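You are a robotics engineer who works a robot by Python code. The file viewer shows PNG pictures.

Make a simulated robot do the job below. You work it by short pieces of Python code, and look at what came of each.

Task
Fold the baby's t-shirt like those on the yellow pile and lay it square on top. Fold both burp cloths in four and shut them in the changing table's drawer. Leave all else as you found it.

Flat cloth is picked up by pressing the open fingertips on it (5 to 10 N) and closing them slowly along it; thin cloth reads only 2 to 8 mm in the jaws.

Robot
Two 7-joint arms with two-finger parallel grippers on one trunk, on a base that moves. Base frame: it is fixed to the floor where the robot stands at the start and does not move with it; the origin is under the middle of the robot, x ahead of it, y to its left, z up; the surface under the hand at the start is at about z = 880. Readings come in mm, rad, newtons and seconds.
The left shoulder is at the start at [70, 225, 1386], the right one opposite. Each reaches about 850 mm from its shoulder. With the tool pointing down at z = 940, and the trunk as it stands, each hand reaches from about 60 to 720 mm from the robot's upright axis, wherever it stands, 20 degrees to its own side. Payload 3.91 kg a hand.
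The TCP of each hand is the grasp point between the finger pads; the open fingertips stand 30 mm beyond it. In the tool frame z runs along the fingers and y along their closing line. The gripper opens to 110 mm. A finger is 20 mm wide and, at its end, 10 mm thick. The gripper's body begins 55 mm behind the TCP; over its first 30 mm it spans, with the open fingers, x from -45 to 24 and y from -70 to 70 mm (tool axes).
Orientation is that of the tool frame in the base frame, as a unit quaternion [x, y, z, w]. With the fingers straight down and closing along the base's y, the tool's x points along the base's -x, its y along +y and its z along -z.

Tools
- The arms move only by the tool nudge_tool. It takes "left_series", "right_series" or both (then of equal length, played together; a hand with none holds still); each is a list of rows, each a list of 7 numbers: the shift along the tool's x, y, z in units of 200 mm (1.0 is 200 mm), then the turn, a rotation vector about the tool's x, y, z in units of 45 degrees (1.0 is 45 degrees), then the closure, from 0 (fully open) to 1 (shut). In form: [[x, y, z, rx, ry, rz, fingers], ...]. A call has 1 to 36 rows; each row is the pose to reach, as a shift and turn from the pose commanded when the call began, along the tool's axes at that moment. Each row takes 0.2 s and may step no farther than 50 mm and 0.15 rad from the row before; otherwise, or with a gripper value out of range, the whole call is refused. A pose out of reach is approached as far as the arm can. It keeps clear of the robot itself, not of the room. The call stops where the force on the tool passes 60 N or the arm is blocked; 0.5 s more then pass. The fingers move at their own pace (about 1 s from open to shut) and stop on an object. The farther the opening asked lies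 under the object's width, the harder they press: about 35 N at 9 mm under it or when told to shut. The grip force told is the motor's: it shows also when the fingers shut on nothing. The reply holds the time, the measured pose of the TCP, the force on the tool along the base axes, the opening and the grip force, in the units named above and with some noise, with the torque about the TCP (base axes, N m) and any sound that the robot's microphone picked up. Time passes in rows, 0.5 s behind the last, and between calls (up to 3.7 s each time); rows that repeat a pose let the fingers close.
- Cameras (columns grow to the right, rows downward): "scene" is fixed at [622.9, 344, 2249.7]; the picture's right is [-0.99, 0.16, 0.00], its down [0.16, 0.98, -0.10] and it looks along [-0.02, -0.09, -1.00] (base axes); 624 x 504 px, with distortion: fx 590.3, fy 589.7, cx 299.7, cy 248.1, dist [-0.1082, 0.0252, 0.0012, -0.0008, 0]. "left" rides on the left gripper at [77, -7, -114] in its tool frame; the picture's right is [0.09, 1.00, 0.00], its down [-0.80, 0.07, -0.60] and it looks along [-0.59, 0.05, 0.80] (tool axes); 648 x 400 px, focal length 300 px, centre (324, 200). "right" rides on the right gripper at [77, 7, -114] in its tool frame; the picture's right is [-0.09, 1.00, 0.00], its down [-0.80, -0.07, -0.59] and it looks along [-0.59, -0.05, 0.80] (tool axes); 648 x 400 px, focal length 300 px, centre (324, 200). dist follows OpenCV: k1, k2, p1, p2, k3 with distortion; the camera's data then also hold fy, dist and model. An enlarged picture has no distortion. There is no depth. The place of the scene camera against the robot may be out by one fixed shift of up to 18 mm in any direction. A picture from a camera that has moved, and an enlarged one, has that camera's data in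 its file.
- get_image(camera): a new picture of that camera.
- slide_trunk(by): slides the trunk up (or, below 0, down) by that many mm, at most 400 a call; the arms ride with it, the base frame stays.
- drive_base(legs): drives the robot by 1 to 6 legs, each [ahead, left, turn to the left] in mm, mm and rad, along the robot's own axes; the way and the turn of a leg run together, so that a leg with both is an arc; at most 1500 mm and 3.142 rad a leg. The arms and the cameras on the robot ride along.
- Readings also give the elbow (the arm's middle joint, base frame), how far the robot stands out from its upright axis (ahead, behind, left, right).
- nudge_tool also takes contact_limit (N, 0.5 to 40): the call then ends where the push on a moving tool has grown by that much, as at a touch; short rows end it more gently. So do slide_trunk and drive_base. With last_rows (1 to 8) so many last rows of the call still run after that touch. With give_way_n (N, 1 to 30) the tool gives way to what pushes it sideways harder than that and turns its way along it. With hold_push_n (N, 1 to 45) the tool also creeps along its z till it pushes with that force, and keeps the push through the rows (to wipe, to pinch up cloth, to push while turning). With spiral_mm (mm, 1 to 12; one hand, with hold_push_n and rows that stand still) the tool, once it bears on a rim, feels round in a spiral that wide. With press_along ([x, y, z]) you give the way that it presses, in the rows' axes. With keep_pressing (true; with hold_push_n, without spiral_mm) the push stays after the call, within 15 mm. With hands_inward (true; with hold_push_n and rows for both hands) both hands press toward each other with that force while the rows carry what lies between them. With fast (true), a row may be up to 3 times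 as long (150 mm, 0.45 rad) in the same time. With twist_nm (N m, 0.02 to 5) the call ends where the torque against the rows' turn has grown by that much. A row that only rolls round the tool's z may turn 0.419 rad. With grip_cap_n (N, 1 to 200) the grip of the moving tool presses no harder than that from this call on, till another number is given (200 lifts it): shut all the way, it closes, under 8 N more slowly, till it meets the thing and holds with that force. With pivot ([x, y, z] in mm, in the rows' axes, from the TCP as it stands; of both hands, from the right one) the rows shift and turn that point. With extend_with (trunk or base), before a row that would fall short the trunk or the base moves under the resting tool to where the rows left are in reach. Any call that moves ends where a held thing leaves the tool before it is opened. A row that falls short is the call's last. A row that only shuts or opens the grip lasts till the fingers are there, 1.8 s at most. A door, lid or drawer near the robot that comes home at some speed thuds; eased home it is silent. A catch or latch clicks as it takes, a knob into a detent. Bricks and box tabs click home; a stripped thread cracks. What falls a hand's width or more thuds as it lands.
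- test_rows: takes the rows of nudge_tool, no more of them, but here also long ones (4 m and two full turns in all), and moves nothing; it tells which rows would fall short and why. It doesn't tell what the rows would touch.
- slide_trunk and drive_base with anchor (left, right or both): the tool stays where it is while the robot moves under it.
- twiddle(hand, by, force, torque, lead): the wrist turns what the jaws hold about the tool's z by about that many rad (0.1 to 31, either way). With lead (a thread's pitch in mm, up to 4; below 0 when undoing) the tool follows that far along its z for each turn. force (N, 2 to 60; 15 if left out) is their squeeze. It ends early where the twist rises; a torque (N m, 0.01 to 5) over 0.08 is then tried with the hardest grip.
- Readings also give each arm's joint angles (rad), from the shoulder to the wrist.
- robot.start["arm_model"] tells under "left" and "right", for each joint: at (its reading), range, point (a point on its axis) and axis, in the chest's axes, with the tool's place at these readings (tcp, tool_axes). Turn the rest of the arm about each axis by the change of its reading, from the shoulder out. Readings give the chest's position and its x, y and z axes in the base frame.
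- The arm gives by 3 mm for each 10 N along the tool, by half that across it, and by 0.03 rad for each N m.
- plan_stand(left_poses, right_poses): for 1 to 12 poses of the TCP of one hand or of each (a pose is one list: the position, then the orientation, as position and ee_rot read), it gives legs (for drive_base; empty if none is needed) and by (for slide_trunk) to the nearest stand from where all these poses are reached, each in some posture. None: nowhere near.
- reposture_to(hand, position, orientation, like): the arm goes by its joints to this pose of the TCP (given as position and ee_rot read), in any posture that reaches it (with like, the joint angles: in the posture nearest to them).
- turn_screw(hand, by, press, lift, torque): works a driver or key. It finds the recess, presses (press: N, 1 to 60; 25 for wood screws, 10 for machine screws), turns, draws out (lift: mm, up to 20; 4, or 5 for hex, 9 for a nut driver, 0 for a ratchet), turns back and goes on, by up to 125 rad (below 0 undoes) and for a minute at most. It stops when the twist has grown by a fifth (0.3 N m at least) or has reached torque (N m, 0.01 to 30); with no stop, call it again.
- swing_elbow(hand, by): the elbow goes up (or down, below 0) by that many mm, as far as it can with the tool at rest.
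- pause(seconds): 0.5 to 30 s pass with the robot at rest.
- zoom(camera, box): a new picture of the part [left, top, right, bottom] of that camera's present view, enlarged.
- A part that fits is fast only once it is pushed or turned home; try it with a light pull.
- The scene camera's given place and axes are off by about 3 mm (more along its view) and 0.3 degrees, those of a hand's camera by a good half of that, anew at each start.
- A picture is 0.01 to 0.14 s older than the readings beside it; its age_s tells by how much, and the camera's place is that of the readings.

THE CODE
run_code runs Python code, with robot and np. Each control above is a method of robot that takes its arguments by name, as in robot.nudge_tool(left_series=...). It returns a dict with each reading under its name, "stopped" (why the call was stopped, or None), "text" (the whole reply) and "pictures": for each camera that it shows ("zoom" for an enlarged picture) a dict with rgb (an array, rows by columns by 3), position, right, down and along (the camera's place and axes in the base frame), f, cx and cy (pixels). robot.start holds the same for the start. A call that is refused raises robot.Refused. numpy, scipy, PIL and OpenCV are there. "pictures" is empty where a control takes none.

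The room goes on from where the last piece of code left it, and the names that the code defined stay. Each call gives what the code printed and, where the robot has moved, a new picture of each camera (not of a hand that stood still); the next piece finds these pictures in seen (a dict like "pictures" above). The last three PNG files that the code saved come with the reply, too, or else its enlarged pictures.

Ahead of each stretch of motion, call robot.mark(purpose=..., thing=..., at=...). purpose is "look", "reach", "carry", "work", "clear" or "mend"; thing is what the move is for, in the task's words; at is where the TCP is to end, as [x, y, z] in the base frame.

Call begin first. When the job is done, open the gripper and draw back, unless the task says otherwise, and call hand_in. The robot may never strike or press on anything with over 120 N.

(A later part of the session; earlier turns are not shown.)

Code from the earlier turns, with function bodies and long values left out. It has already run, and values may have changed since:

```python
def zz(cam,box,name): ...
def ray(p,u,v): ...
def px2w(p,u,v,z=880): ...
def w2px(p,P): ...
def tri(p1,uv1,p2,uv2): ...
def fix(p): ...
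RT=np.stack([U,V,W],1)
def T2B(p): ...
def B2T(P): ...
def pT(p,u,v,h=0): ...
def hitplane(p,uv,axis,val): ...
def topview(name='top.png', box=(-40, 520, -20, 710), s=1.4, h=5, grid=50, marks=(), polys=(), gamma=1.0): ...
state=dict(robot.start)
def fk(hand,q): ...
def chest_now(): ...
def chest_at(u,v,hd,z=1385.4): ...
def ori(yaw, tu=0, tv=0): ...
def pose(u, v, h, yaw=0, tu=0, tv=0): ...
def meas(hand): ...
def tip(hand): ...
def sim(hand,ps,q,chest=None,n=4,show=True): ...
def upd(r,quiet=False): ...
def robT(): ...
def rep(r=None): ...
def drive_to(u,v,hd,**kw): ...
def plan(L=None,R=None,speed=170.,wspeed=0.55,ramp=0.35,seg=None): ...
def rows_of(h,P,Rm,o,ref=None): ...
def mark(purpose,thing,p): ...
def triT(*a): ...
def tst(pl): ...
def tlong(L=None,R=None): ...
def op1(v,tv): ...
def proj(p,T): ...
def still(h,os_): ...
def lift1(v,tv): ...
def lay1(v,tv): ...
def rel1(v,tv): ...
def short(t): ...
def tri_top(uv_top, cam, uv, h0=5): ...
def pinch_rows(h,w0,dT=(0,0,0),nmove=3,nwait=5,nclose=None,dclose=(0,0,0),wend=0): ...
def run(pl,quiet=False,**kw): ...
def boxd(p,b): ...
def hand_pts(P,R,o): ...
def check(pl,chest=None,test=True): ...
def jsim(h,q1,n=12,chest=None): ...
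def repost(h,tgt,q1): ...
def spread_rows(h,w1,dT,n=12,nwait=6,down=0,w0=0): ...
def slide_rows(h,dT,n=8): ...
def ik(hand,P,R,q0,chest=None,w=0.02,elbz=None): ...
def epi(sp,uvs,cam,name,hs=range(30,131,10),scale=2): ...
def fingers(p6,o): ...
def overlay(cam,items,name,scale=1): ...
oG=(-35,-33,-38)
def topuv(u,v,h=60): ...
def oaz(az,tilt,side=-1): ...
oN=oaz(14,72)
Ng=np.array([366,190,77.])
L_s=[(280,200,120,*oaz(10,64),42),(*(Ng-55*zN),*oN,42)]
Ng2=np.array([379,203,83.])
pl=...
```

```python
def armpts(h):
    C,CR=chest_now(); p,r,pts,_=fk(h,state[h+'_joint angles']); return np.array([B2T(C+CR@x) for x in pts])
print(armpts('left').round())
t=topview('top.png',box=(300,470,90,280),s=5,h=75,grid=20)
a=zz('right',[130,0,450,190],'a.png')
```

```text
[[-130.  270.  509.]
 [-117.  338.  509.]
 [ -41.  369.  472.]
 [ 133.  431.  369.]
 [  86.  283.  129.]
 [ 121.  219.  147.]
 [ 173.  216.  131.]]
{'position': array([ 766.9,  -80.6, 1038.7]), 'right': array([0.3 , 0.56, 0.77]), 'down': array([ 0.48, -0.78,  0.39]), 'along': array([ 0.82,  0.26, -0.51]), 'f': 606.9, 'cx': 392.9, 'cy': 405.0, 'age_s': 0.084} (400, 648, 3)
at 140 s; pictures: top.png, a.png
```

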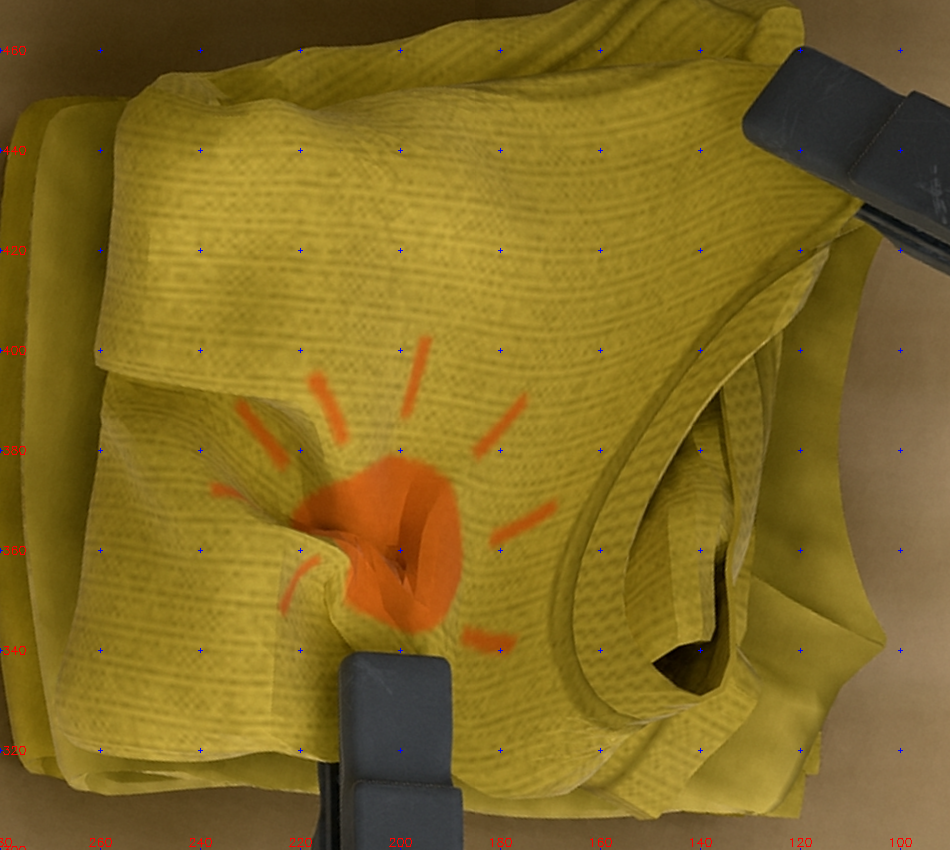

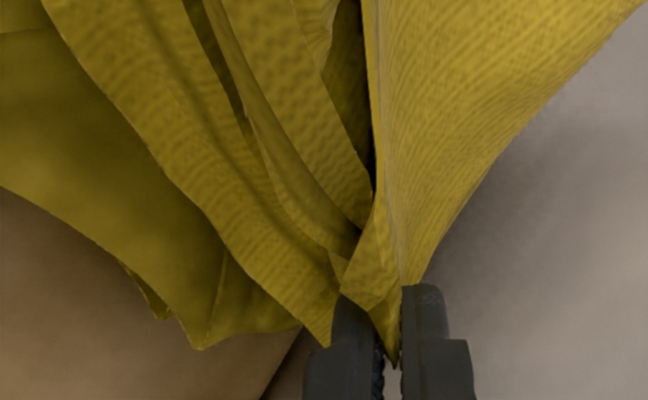

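```python
oN2=oaz(-4,72)
pl=plan(L=[(333,205,77,*oN2,0),(333,205,77,*oN2,28),(304,207,85,*oN2,30),(296,205,86,*oN2,30)],
        R=[(446,122,71,*oG,0),(447,122,73,*oG,0),(452,122,88,*oG,0),(457,121,104,*oG,0)],speed=50,seg=[.2,.7,None,None],ramp=.2)
if check(pl):
    mark('mend',"baby's t-shirt",(457,121,104,*oG))
    r=run(pl)
    a=zz('left',[200,30,480,220],'a.png')
    t=topview('top.png',box=(280,490,70,300),s=4,h=75,grid=20)
```

```text
left 11 rows; err [0.1 0. ] table 48 {} end elbow [-21. 497. 272.] q [ 0.25  0.68 -1.39  1.76  1.21 -0.58 -1.01]
right 11 rows; err [0. 0.] table 79 {'wallB': (36, 'hand', 10), 'vanity': (67, 'hand', 0)} end elbow [  30. -123.  319.] q [ 0.84 -0.05 -0.62  0.71 -0.75 -0.34  1.76]
between arms (81, 'hand', 'hand', 0)
every row is in reach
  > left joints allow a turn about the tool's z of: [2.094, -4.014]
  > right joints allow a turn about the tool's z of: [1.396, -6.283]
  > stops so far: 1
left tip [294.6 204.7  85.8] yaw -94 tu -72 tv 12 open 28.0 grip 0.1 F [ 0.5 -0.3 -0.4] elb [ 67. 474. 316.] q [ 0.72  0.66 -2.02  1.72  1.48 -0.87 -0.83]
right tip [457.9 120.8 104.5] yaw -37 tu -38 tv -42 open 4.8 grip 3.9 F [0.9 1.4 0.2] elb [  26. -123.  318.] q [ 0.83 -0.04 -0.62  0.73 -0.75 -0.35  1.77]
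t 143.3 robot [-231.3  132.   -10.9] chest z 1385.9
{'position': array([ 576.6,   88.1, 1001. ]), 'right': array([0.3 , 0.13, 0.95]), 'down': array([-0.43, -0.86,  0.26]), 'along': array([ 0.85, -0.49, -0.2 ]), 'f': 630.9, 'cx': 290.3, 'cy': 357.9, 'age_s': 0.105} (400, 648, 3)
at 143 s; pictures: scene, right, left, a.png, top.png
```

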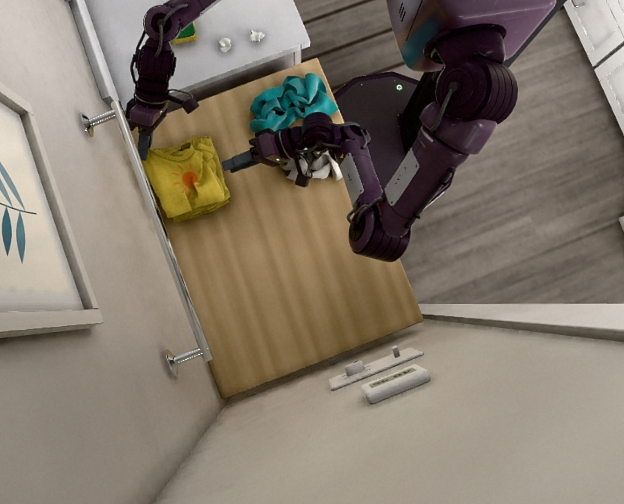

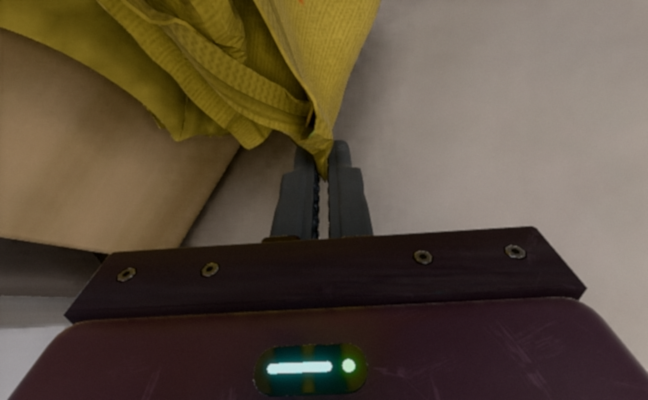

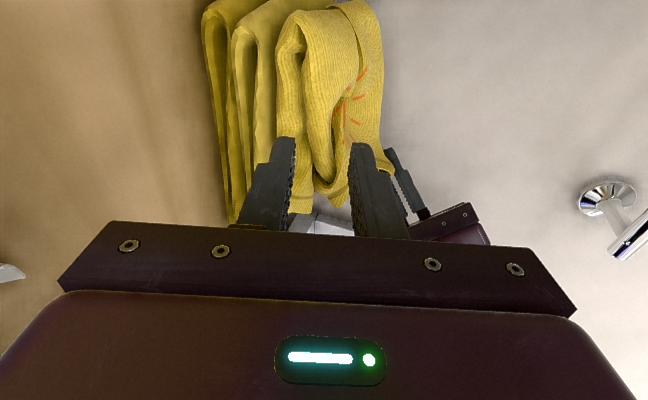

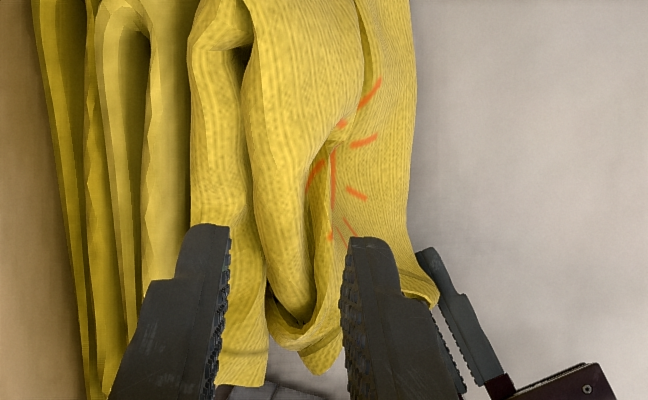

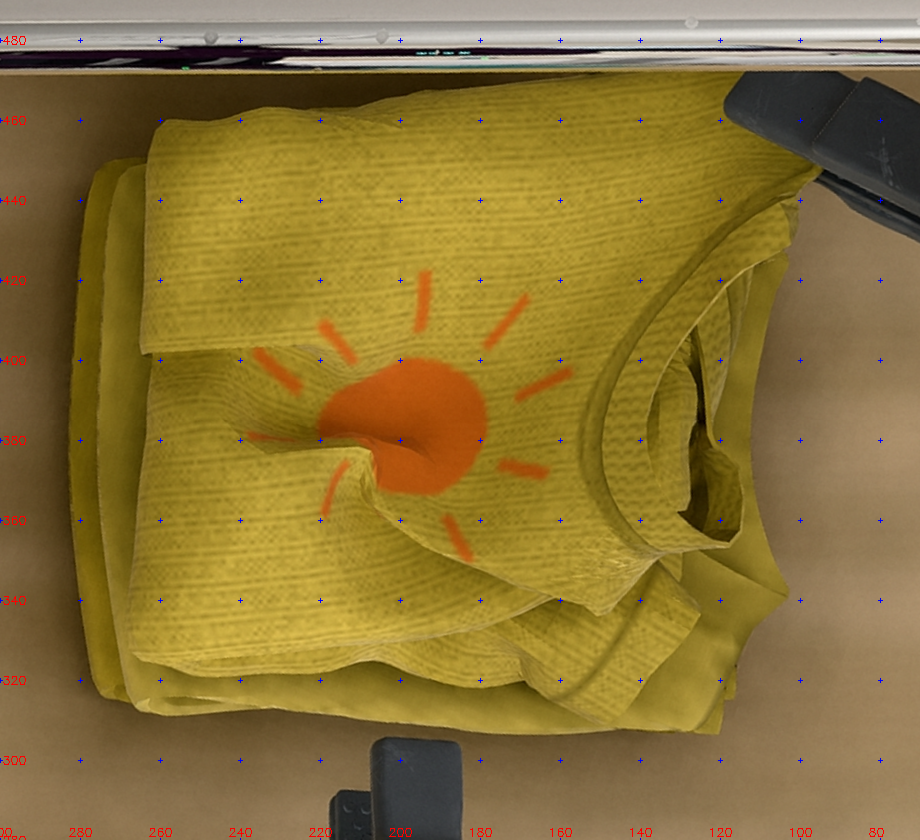

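```python
S=fix(seen['scene'])
def topuv(u,v,h=75): return tuple(w2px(S,T2B([u,v,h]))[0])
epi(S,[topuv(329,195),topuv(334,178),topuv(341,162),topuv(353,190),topuv(337,150),topuv(319,190)],a,'a.png',hs=range(40,101,10))
```

```text
0 (255, 0, 0) [(np.float64(330.0), np.float64(191.0)), (np.float64(328.0), np.float64(202.0))]
1 (0, 0, 255) [(np.float64(335.0), np.float64(174.0)), (np.float64(332.0), np.float64(185.0))]
2 (0, 160, 0) [(np.float64(342.0), np.float64(158.0)), (np.float64(339.0), np.float64(169.0))]
3 (255, 0, 255) [(np.float64(354.0), np.float64(186.0)), (np.float64(351.0), np.float64(197.0))]
4 (0, 200, 200) [(np.float64(338.0), np.float64(145.0)), (np.float64(335.0), np.float64(158.0))]
5 (255, 255, 255) [(np.float64(320.0), np.float64(186.0)), (np.float64(318.0), np.float64(197.0))]
at 143 s; pictures: a.png
```

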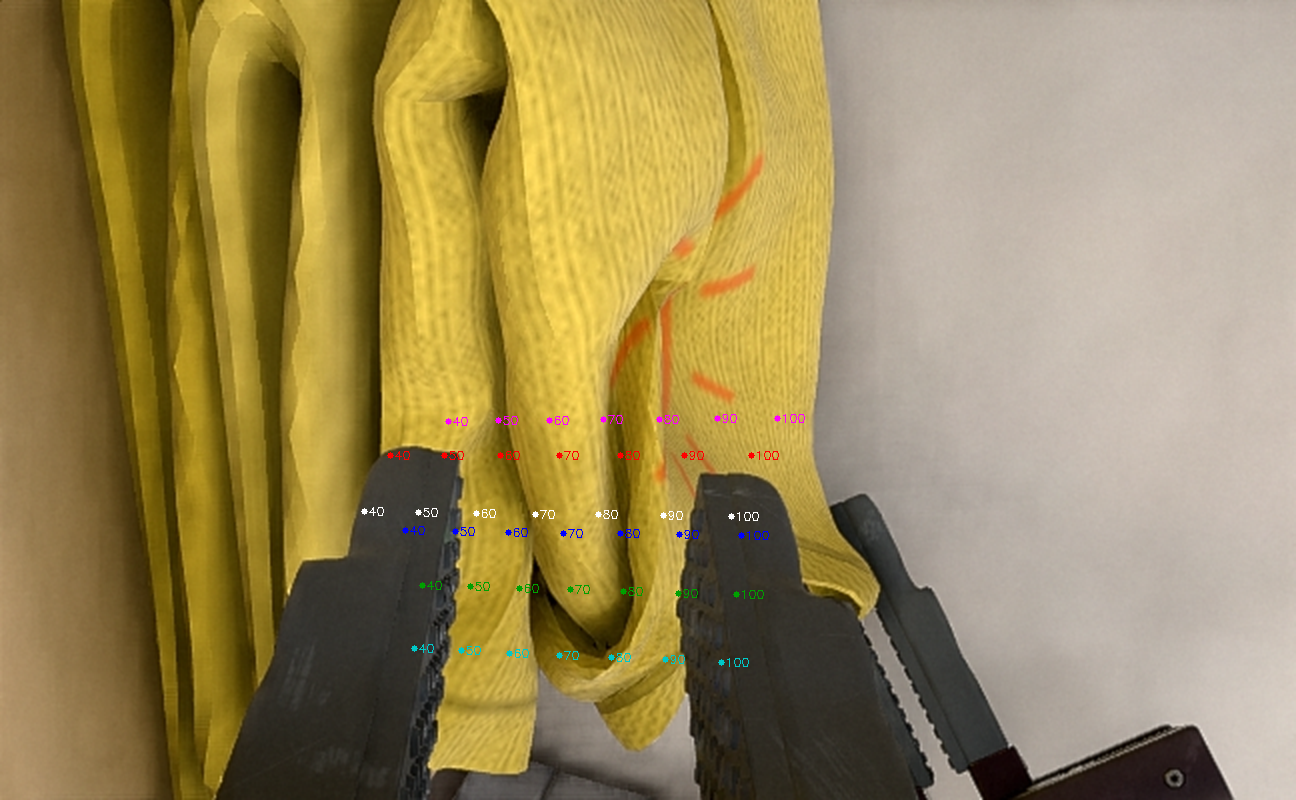

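```python
oN3=oaz(-5,68); z3_=RT.T@ori(*oN3)[:,2]; Ng3=np.array([346,196,74.])
L_a=[(*(Ng3-30*z3_),*oN3,26),(*Ng3,*oN3,26),(*Ng3,*oN3,0),(*Ng3,*oN3,0)]
L_b=[(328,197,77,*oaz(-15,68),0),(309,199,78,*oaz(-26,68),0)]
check(plan(L=L_a+L_b,speed=50))
pl=plan(L=L_a,speed=50,seg=[None,None,.8,.2],ramp=.2)
if check(pl):
    mark('mend',"baby's t-shirt",(*Ng3,*oN3))
    r=run(pl)
    a=zz('left',[200,30,480,220],'a.png')
    t=topview('top.png',box=(280,490,70,300),s=4,h=75,grid=20)
```

```text
left 13 rows; err [0. 0.] table 52 {} end elbow [ 17. 556. 349.] q [ 0.52  0.99 -1.59  1.83  0.73 -0.42 -0.63]
between arms (82, 'hand', 'hand', 5)
every row is in reach
left 12 rows; err [0. 0.] table 52 {} end elbow [ 35. 493. 299.] q [ 0.52  0.71 -1.56  1.67  1.02 -0.77 -0.74]
between arms (82, 'hand', 'hand', 5)
every row is in reach
  > left joints allow a turn about the tool's z of: [2.967, -4.712]
  > stops so far: 1
left tip [346.5 196.3  73.9] yaw -95 tu -68 tv 12 open 3.4 grip 10.3 F [ 0.7 -1.4 -1. ] elb [ 73. 486. 331.] q [ 0.76  0.71 -1.88  1.66  1.07 -0.9  -0.57]
right tip [457.9 120.6 104.4] yaw -37 tu -38 tv -42 open 4.8 grip 3.7 F [1.  1.3 0.2] elb [  26. -124.  318.] q [ 0.83 -0.04 -0.62  0.73 -0.75 -0.35  1.77]
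t 152.0 robot [-231.3  132.   -10.9] chest z 1386.2
{'position': array([633.2,  93.2, 998.5]), 'right': array([0.36, 0.13, 0.92]), 'down': array([-0.43, -0.85,  0.29]), 'along': array([ 0.83, -0.5 , -0.25]), 'f': 630.9, 'cx': 290.3, 'cy': 357.9, 'age_s': 0.104} (400, 648, 3)
at 152 s; pictures: scene, left, a.png, top.png
```

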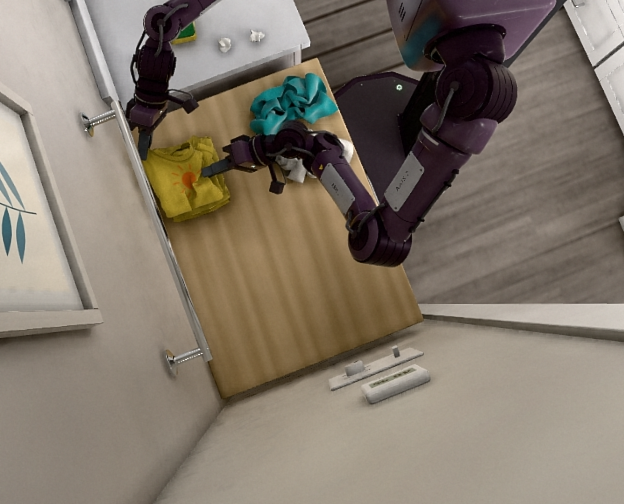

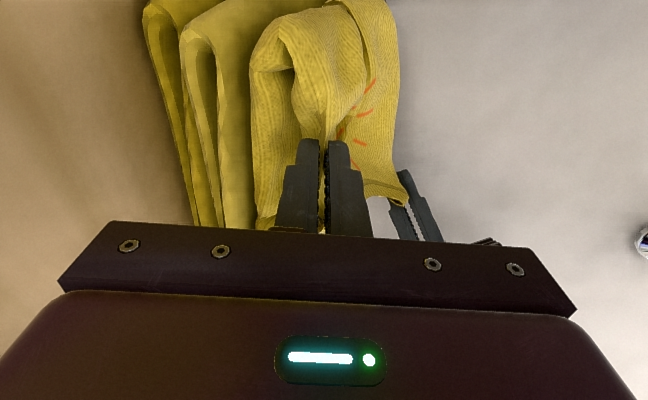

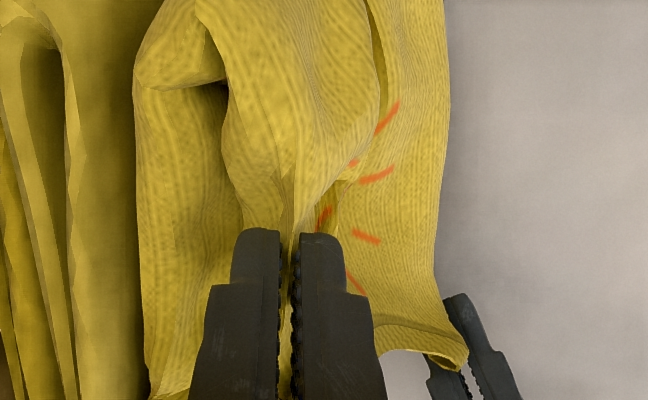

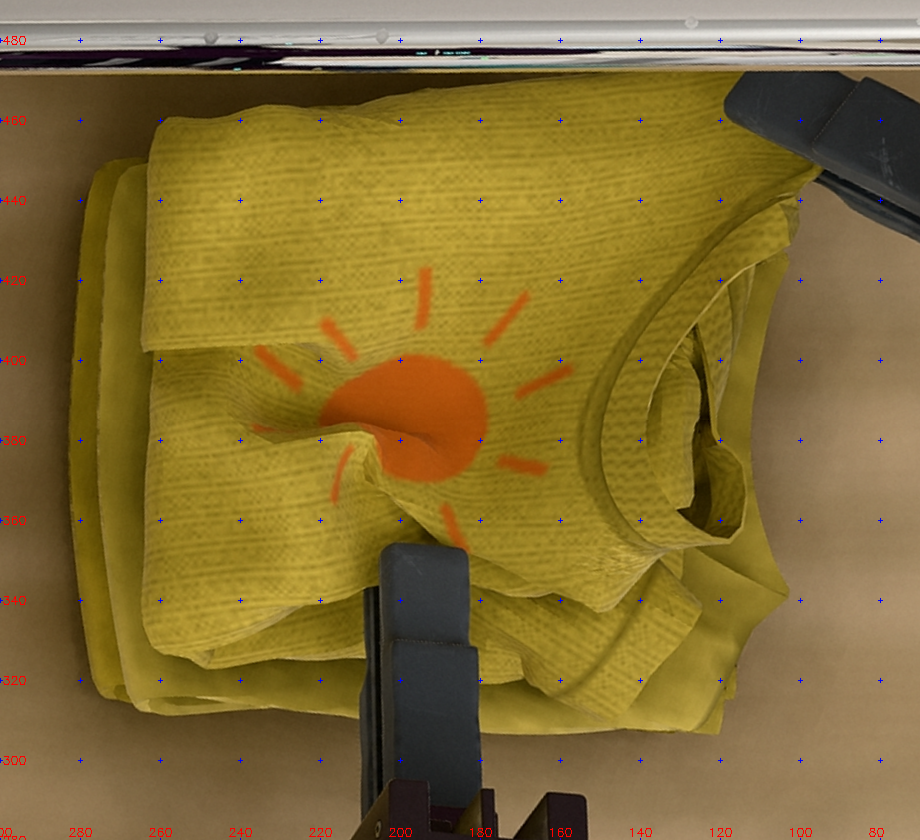

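```python
L_b=[(326,197,78,*oaz(-14,68),0),(303,199,80,*oaz(-24,68),0)]
pl=plan(L=L_b,speed=35,ramp=.3)
if check(pl):
    mark('mend',"baby's t-shirt",L_b[-1])
    r=run(pl)
    a=zz('left',[200,30,480,220],'a.png')
    t=topview('top.png',box=(270,490,70,300),s=4,h=75,grid=20)
```

```text
left 8 rows; err [0. 0.] table 53 {'switch': (65, 'arm', 7)} end elbow [ 59. 540. 372.] q [ 0.82  0.94 -2.    1.83  0.9  -0.55 -0.53]
between arms (84, 'hand', 'hand', 0)
every row is in reach
  > left joints allow a turn about the tool's z of: [2.618, -3.84]
  > stops so far: 1
left tip [303.  198.7  80.2] yaw -114 tu -66 tv 45 open 3.4 grip 10.4 F [ 2.3 -3.1  0.7] elb [ 57. 541. 372.] q [ 0.83  0.94 -2.    1.84  0.91 -0.56 -0.54]
right tip [457.7 120.6 104.2] yaw -37 tu -38 tv -42 open 4.8 grip 3.5 F [-0.2  1.6  0. ] elb [  26. -124.  318.] q [ 0.83 -0.04 -0.62  0.73 -0.75 -0.35  1.77]
t 154.1 robot [-231.3  132.   -10.9] chest z 1385.7
{'position': array([ 617.6,  130. , 1005.4]), 'right': array([0.39, 0.  , 0.92]), 'down': array([-0.68, -0.67,  0.29]), 'along': array([ 0.62, -0.74, -0.26]), 'f': 630.9, 'cx': 290.3, 'cy': 357.9, 'age_s': 0.096} (400, 648, 3)
at 154 s; pictures: scene, left, a.png, top.png
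```

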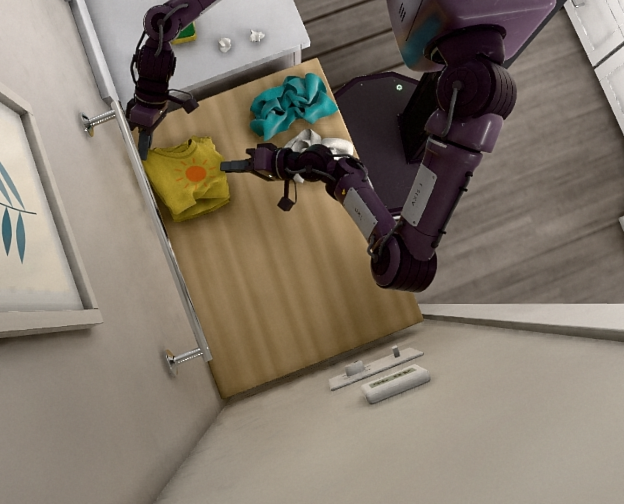

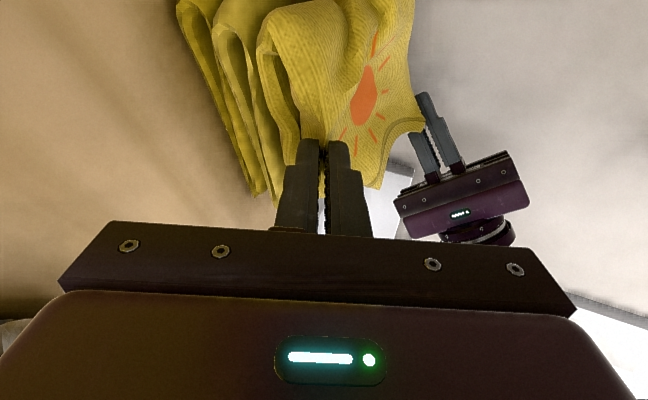

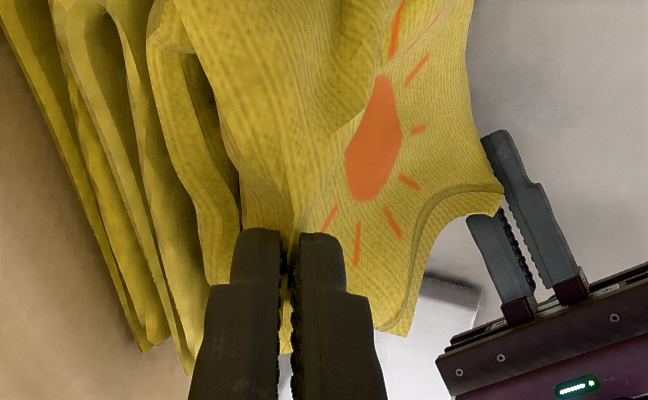

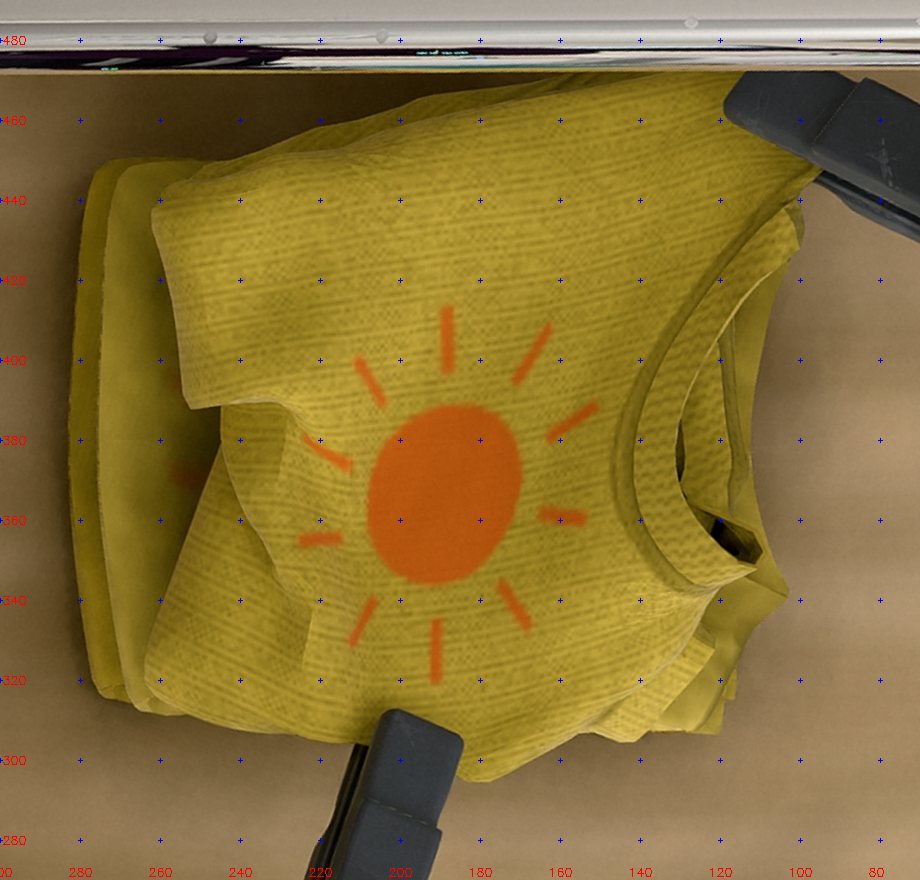

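```python
oN4=oaz(-8,68)
pl=plan(L=[(313,193,70,*oN4,0),(313,193,71,*oN4,22),(288,192,82,*oN4,26),(280,170,88,*oaz(0,68),26)],
        R=[(450,126,70,*oG,0),(450,126,68,*oG,0),(450,126,68,*oG,0),(450,126,68,*oG,0)],speed=45,seg=[None,.6,None,None],ramp=.25)
if check(pl):
    mark('mend',"baby's t-shirt",(313,193,70,*oN4))
    r=run(pl)
    a=zz('left',[200,30,480,220],'a.png')
    t=topview('top.png',box=(270,490,70,300),s=4,h=65,grid=20)
```

```text
left 14 rows; err [0. 0.] table 48 {'switch': (69, 'arm', 0)} end elbow [-64. 449. 233.] q [ 0.08  0.47 -1.17  1.77  1.23 -0.58 -1.28]
right 14 rows; err [0. 0.] table 76 {'wallB': (37, 'hand', 0), 'vanity': (68, 'hand', 6)} end elbow [  28. -113.  315.] q [ 0.82 -0.07 -0.64  0.61 -0.69 -0.28  1.7 ]
between arms (81, 'hand', 'hand', 13)
every row is in reach
  > left joints allow a turn about the tool's z of: [1.92, -4.712]
  > right joints allow a turn about the tool's z of: [1.396, -6.283]
  > stops so far: 1
left tip [279.6 169.8  87.7] yaw -90 tu -68 tv 0 open 25.3 grip 0.2 F [ 0.6 -1.2 -0.9] elb [ 17. 453. 266.] q [ 0.44  0.54 -1.63  1.73  1.47 -0.82 -1.12]
right tip [450.3 126.3  67.5] yaw -37 tu -38 tv -42 open 4.8 grip 3.4 F [ 1.   0.6 -1.6] elb [  23. -114.  314.] q [ 0.81 -0.07 -0.64  0.63 -0.69 -0.29  1.7 ]
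t 157.9 robot [-231.3  132.   -10.9] chest z 1385.5
{'position': array([ 568.1,   41.3, 1012.3]), 'right': array([0.35, 0.16, 0.92]), 'down': array([-0.36, -0.89,  0.29]), 'along': array([ 0.87, -0.43, -0.25]), 'f': 630.9, 'cx': 290.3, 'cy': 357.9, 'age_s': 0.076} (400, 648, 3)
at 158 s; pictures: scene, right, left, a.png, top.png
```

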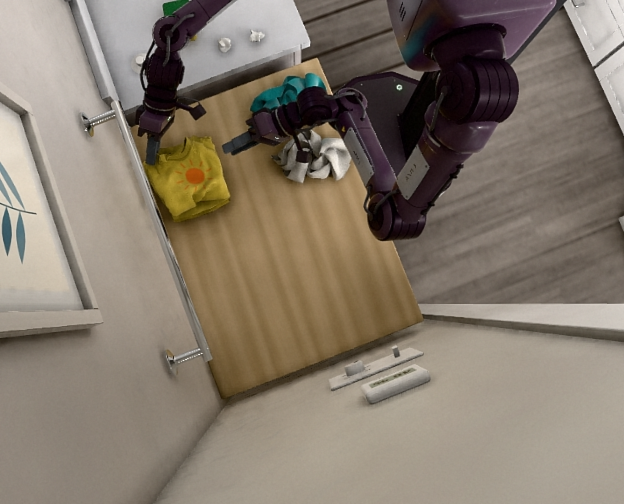

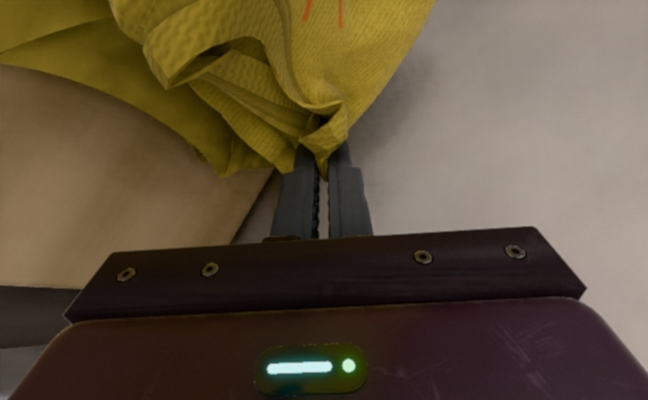

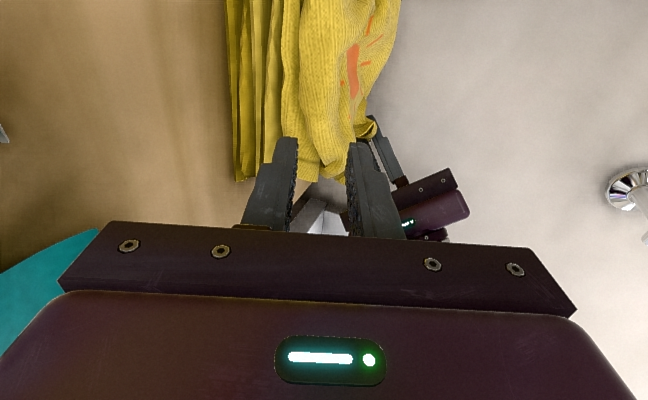

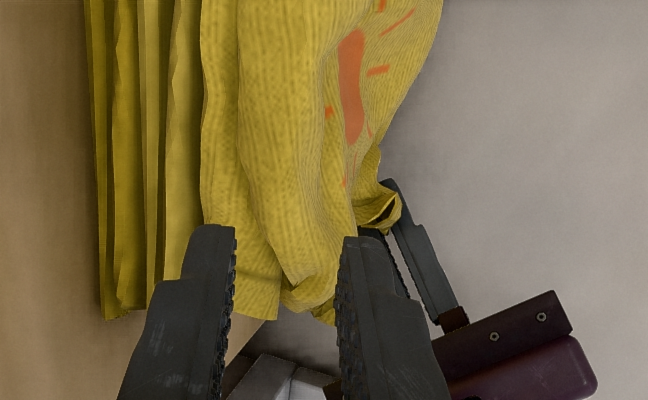

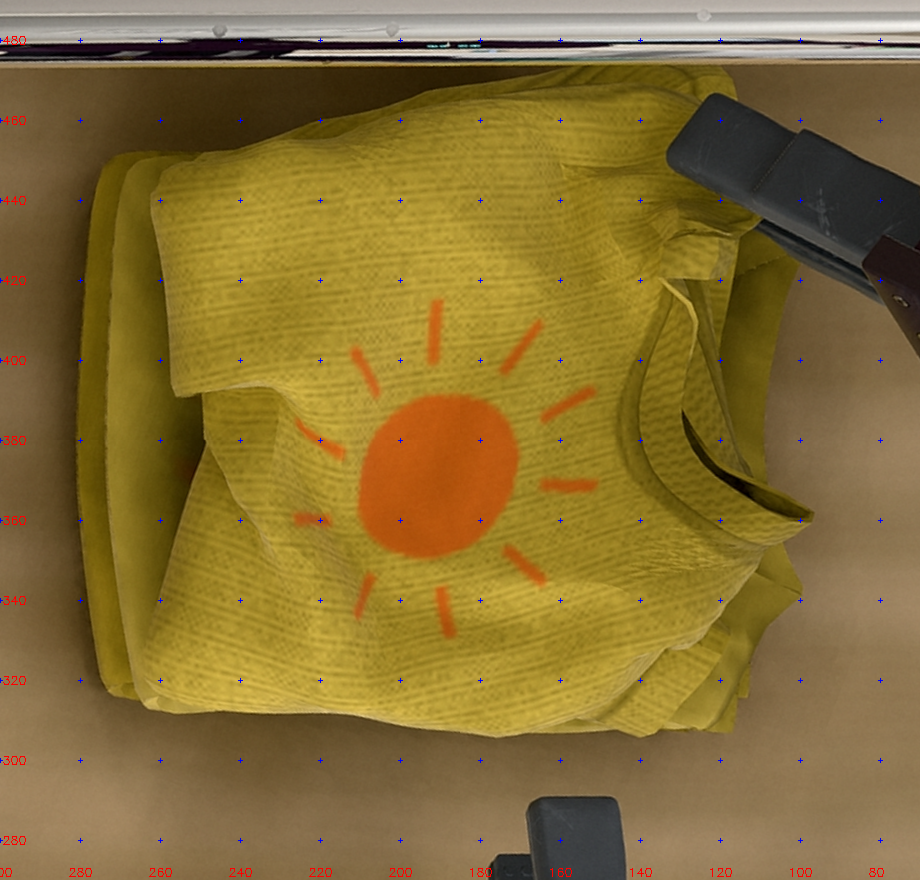

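```python
S=fix(seen['scene'])
def topuv(u,v,h=65): return tuple(w2px(S,T2B([u,v,h]))[0])
print('sun',triT(S,topuv(371,190),a,(351,85)))
lz=zz('left',[240,0,420,200],'c.png')
epi(S,[topuv(308,170),topuv(316,148),topuv(327,134),topuv(340,118),topuv(360,98),topuv(307,142)],lz,'a.png',hs=range(40,101,10))
```

```text
sun (array([370.6, 192.4,  70.5]), np.float64(1.8))
{'position': array([ 568.1,   41.3, 1012.3]), 'right': array([0.35, 0.16, 0.92]), 'down': array([-0.36, -0.89,  0.29]), 'along': array([ 0.87, -0.43, -0.25]), 'f': 599.4, 'cx': 312.0, 'cy': 400.0, 'age_s': 0.076} (400, 648, 3)
0 (255, 0, 0) [(np.float64(308.0), np.float64(169.0)), (np.float64(307.0), np.float64(180.0))]
1 (0, 0, 255) [(np.float64(316.0), np.float64(146.0)), (np.float64(314.0), np.float64(159.0))]
2 (0, 160, 0) [(np.float64(327.0), np.float64(132.0)), (np.float64(325.0), np.float64(145.0))]
3 (255, 0, 255) [(np.float64(340.0), np.float64(116.0)), (np.float64(338.0), np.float64(129.0))]
4 (0, 200, 200) [(np.float64(360.0), np.float64(96.0)), (np.float64(357.0), np.float64(110.0))]
5 (255, 255, 255) [(np.float64(307.0), np.float64(140.0)), (np.float64(306.0), np.float64(153.0))]
at 158 s; pictures: c.png, a.png
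```

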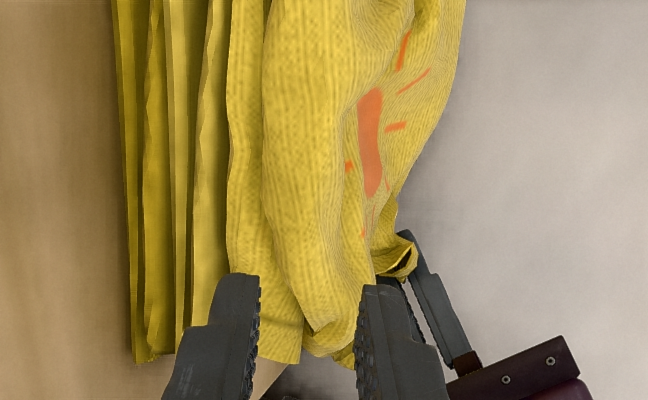

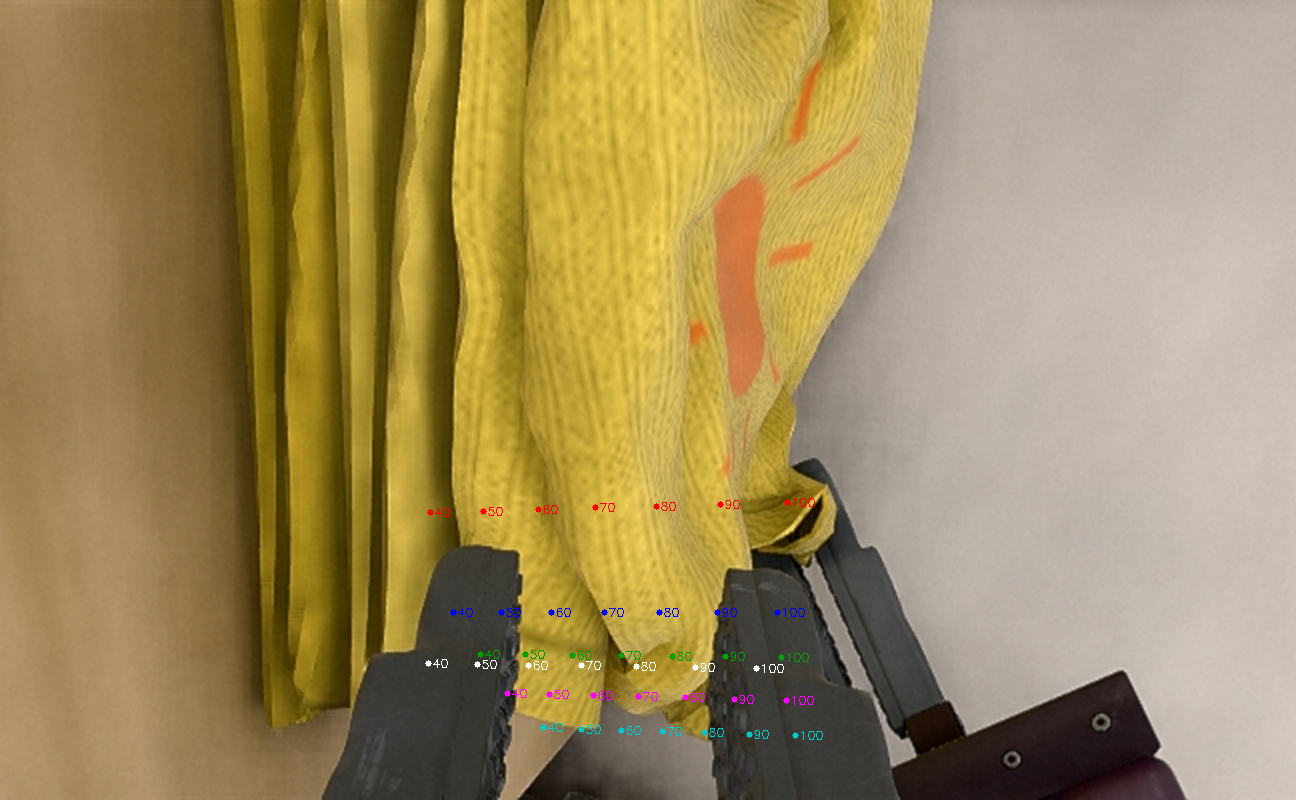

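```python
oN5=oaz(5,68); z5=RT.T@ori(*oN5)[:,2]; Ng5=np.array([335,152,76.])
L_a=[(*(Ng5-30*z5),*oN5,26),(*Ng5,*oN5,26),(*Ng5,*oN5,0),(*Ng5,*oN5,0)]
L_b=[(320,150,79,*oaz(-6,68),0),(305,147,80,*oaz(-14,68),0)]
check(plan(L=L_a+L_b,speed=50))
pl=plan(L=L_a,speed=50,seg=[None,None,.8,.2],ramp=.2)
if check(pl):
    mark('mend',"baby's t-shirt",(*Ng5,*oN5))
    r=run(pl)
    if not r['stopped'] and state['left_gripper_width']>1:
        pl=plan(L=L_b,speed=35,ramp=.3)
        if check(pl):
            mark('mend',"baby's t-shirt",L_b[-1]); r=run(pl)
    a=zz('left',[200,30,480,220],'a.png')
    t=topview('top.png',box=(270,490,70,300),s=4,h=65,grid=20)
```

```text
left 14 rows; err [0. 0.] table 54 {} end elbow [-69. 478. 246.] q [ 0.04  0.57 -1.01  1.79  0.79 -0.48 -1.13]
between arms (22, 'hand', 'hand', 7)
every row is in reach
left 13 rows; err [0. 0.] table 54 {} end elbow [-63. 388. 216.] q [ 0.11  0.26 -0.99  1.55  1.12 -0.54 -1.29]
between arms (22, 'hand', 'hand', 6)
every row is in reach
  > left joints allow a turn about the tool's z of: [5.411, -4.014]
  > stops so far: 1
left tip [334.9 151.4  76.4] yaw -85 tu -68 tv -12 open 3.9 grip 8.3 F [ 0.2 -1.9  0. ] elb [ -1. 410. 241.] q [ 0.35  0.38 -1.34  1.51  1.28 -0.77 -1.11]
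right tip [450.3 126.1  67.6] yaw -37 tu -38 tv -42 open 4.8 grip 3.5 F [ 0.5  0.7 -1.2] elb [  23. -114.  314.] q [ 0.81 -0.07 -0.64  0.63 -0.69 -0.28  1.7 ]
t 166.6 robot [-231.3  132.   -10.9] chest z 1386.2
left 6 rows; err [0. 0.] table 55 {} end elbow [-12. 491. 272.] q [ 0.29  0.67 -1.33  1.77  0.93 -0.6  -0.96]
between arms (25, 'hand', 'hand', 0)
every row is in reach
  > left joints allow a turn about the tool's z of: [2.618, -4.712]
  > stops so far: 1
left tip [305.4 147.7  80.2] yaw -104 tu -68 tv 31 open 3.9 grip 8.8 F [ 3.  -1.6 -2. ] elb [ -7. 491. 275.] q [ 0.32  0.67 -1.39  1.76  0.96 -0.62 -0.95]
right tip [450.1 126.4  67.5] yaw -37 tu -38 tv -42 open 4.8 grip 3.6 F [-0.9  0.8 -1. ] elb [  23. -114.  315.] q [ 0.81 -0.07 -0.64  0.63 -0.69 -0.28  1.7 ]
t 168.3 robot [-231.3  132.   -10.9] chest z 1386.2
{'position': array([ 613.5,   58.7, 1004.6]), 'right': array([0.38, 0.07, 0.92]), 'down': array([-0.56, -0.78,  0.29]), 'along': array([ 0.74, -0.62, -0.25]), 'f': 630.9, 'cx': 290.3, 'cy': 357.9, 'age_s': 0.082} (400, 648, 3)
at 168 s; pictures: scene, left, a.png, top.png
```

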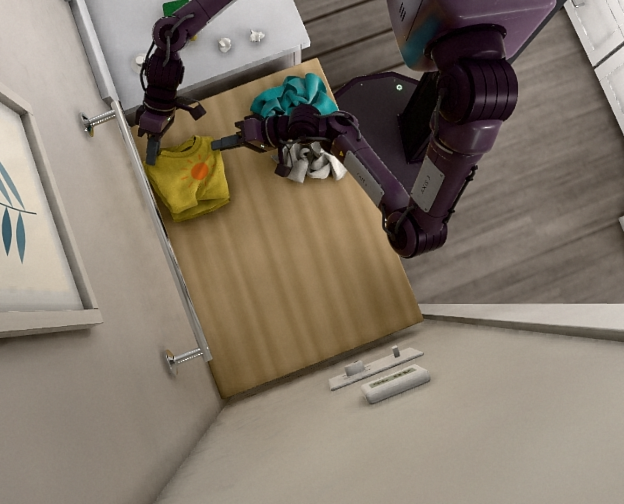

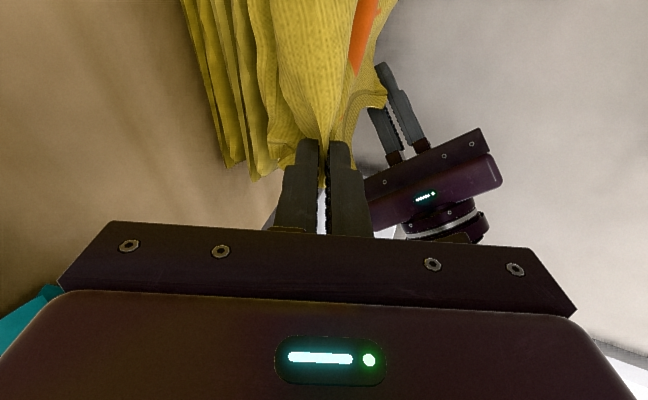

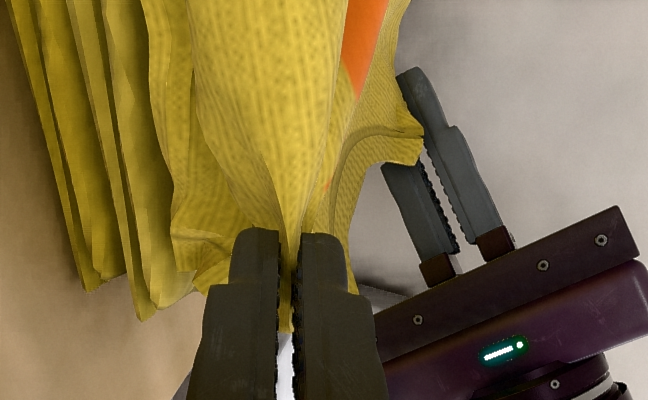

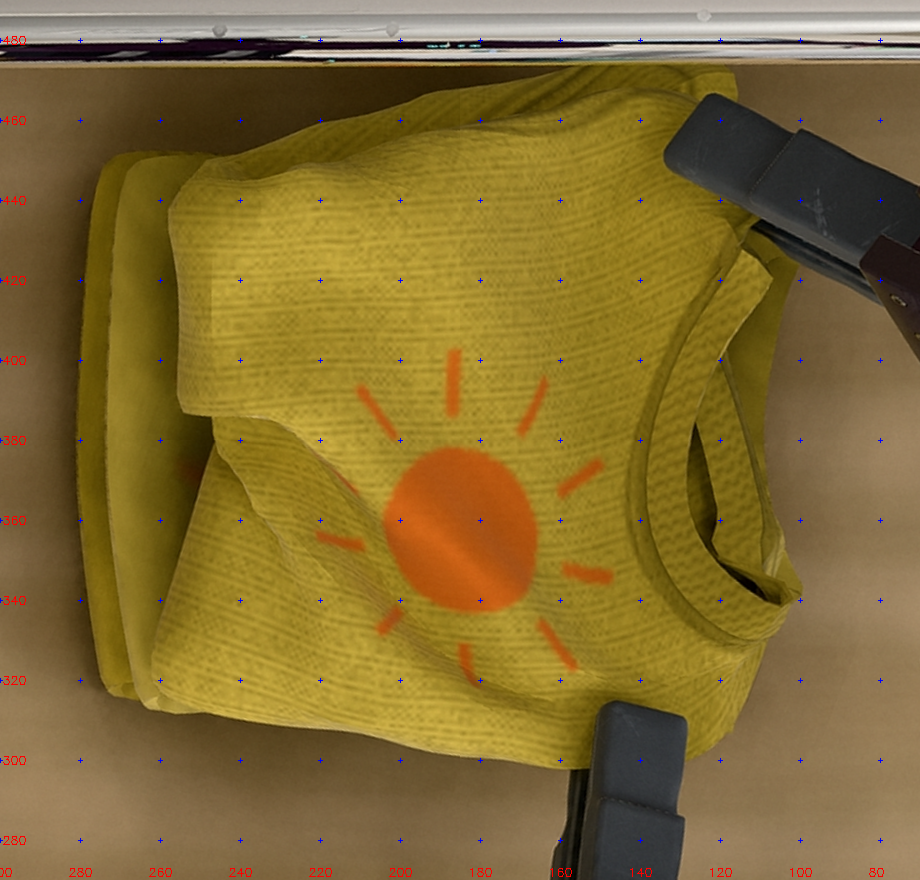

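```python
oN6=oaz(-6,68); z6=RT.T@ori(*oN6)[:,2]; zG=RT.T@ori(*oG)[:,2]
pL=np.array([318,150,69.]); pR=np.array([448,125,64.])
pl=plan(L=[(*pL,*oN6,0),(*(pL+[0,0,2]),*oN6,20),(*(pL-32*z6+[0,0,3]),*oN6,24),(262,185,125,*oaz(-12,60),34)],
        R=[(*pR,*oG,0),(*(pR+[0,0,3]),*oG,20),(*(pR-34*zG+[0,0,3]),*oG,24),(385,50,125,-30,-34,-32,30)],speed=70,seg=[.5,.6,.5,None],ramp=.25)
if check(pl):
    mark('clear',"baby's t-shirt",(262,185,125,*oaz(-12,60)))
    r=run(pl)
    a=zz('left',[150,0,430,190],'a.png');b=zz('right',[200,0,520,190],'b.png')
    t=topview('top.png',box=(270,490,70,300),s=4,h=65,grid=20)
```

```text
left 15 rows; err [0. 0.] table 47 {} end elbow [-15. 536. 306.] q [ 0.28  0.86 -1.36  2.1   1.   -0.84 -1.04]
right 15 rows; err [0. 0.] table 72 {'wallB': (44, 'hand', 0), 'vanity': (65, 'hand', 2)} end elbow [ -41. -197.  272.] q [ 0.59  0.24 -0.59  1.33 -0.87 -0.55  1.88]
between arms (42, 'hand', 'hand', 3)
every row is in reach
  > left joints allow a turn about the tool's z of: [2.618, -4.712]
  > right joints allow a turn about the tool's z of: [1.571, -6.283]
  > stops so far: 1
left tip [261.6 184.7 124.8] yaw -102 tu -60 tv 20 open 33.0 grip 0.3 F [ 0.7 -2.   0. ] elb [-17. 535. 305.] q [ 0.28  0.85 -1.37  2.1   1.02 -0.83 -1.05]
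right tip [384.3  50.3 125.5] yaw -35 tu -38 tv -36 open 28.8 grip 0.1 F [ 1.2  1.9 -1.8] elb [ -46. -199.  273.] q [ 0.58  0.25 -0.59  1.34 -0.87 -0.55  1.9 ]
t 172.2 robot [-231.3  132.   -10.9] chest z 1386.2
{'position': array([ 568.4,   81.8, 1067.3]), 'right': array([0.5 , 0.08, 0.86]), 'down': array([-0.49, -0.8 ,  0.36]), 'along': array([ 0.72, -0.6 , -0.35]), 'f': 630.9, 'cx': 395.6, 'cy': 421.1, 'age_s': 0.081} (400, 648, 3)
{'position': array([ 714.5, -153.2, 1089.7]), 'right': array([0.23, 0.66, 0.72]), 'down': array([ 0.45, -0.72,  0.52]), 'along': array([ 0.86,  0.21, -0.46]), 'f': 606.9, 'cx': 251.1, 'cy': 405.0, 'age_s': 0.096} (400, 648, 3)
at 172 s; pictures: scene, right, left, a.png, b.png, top.png
```

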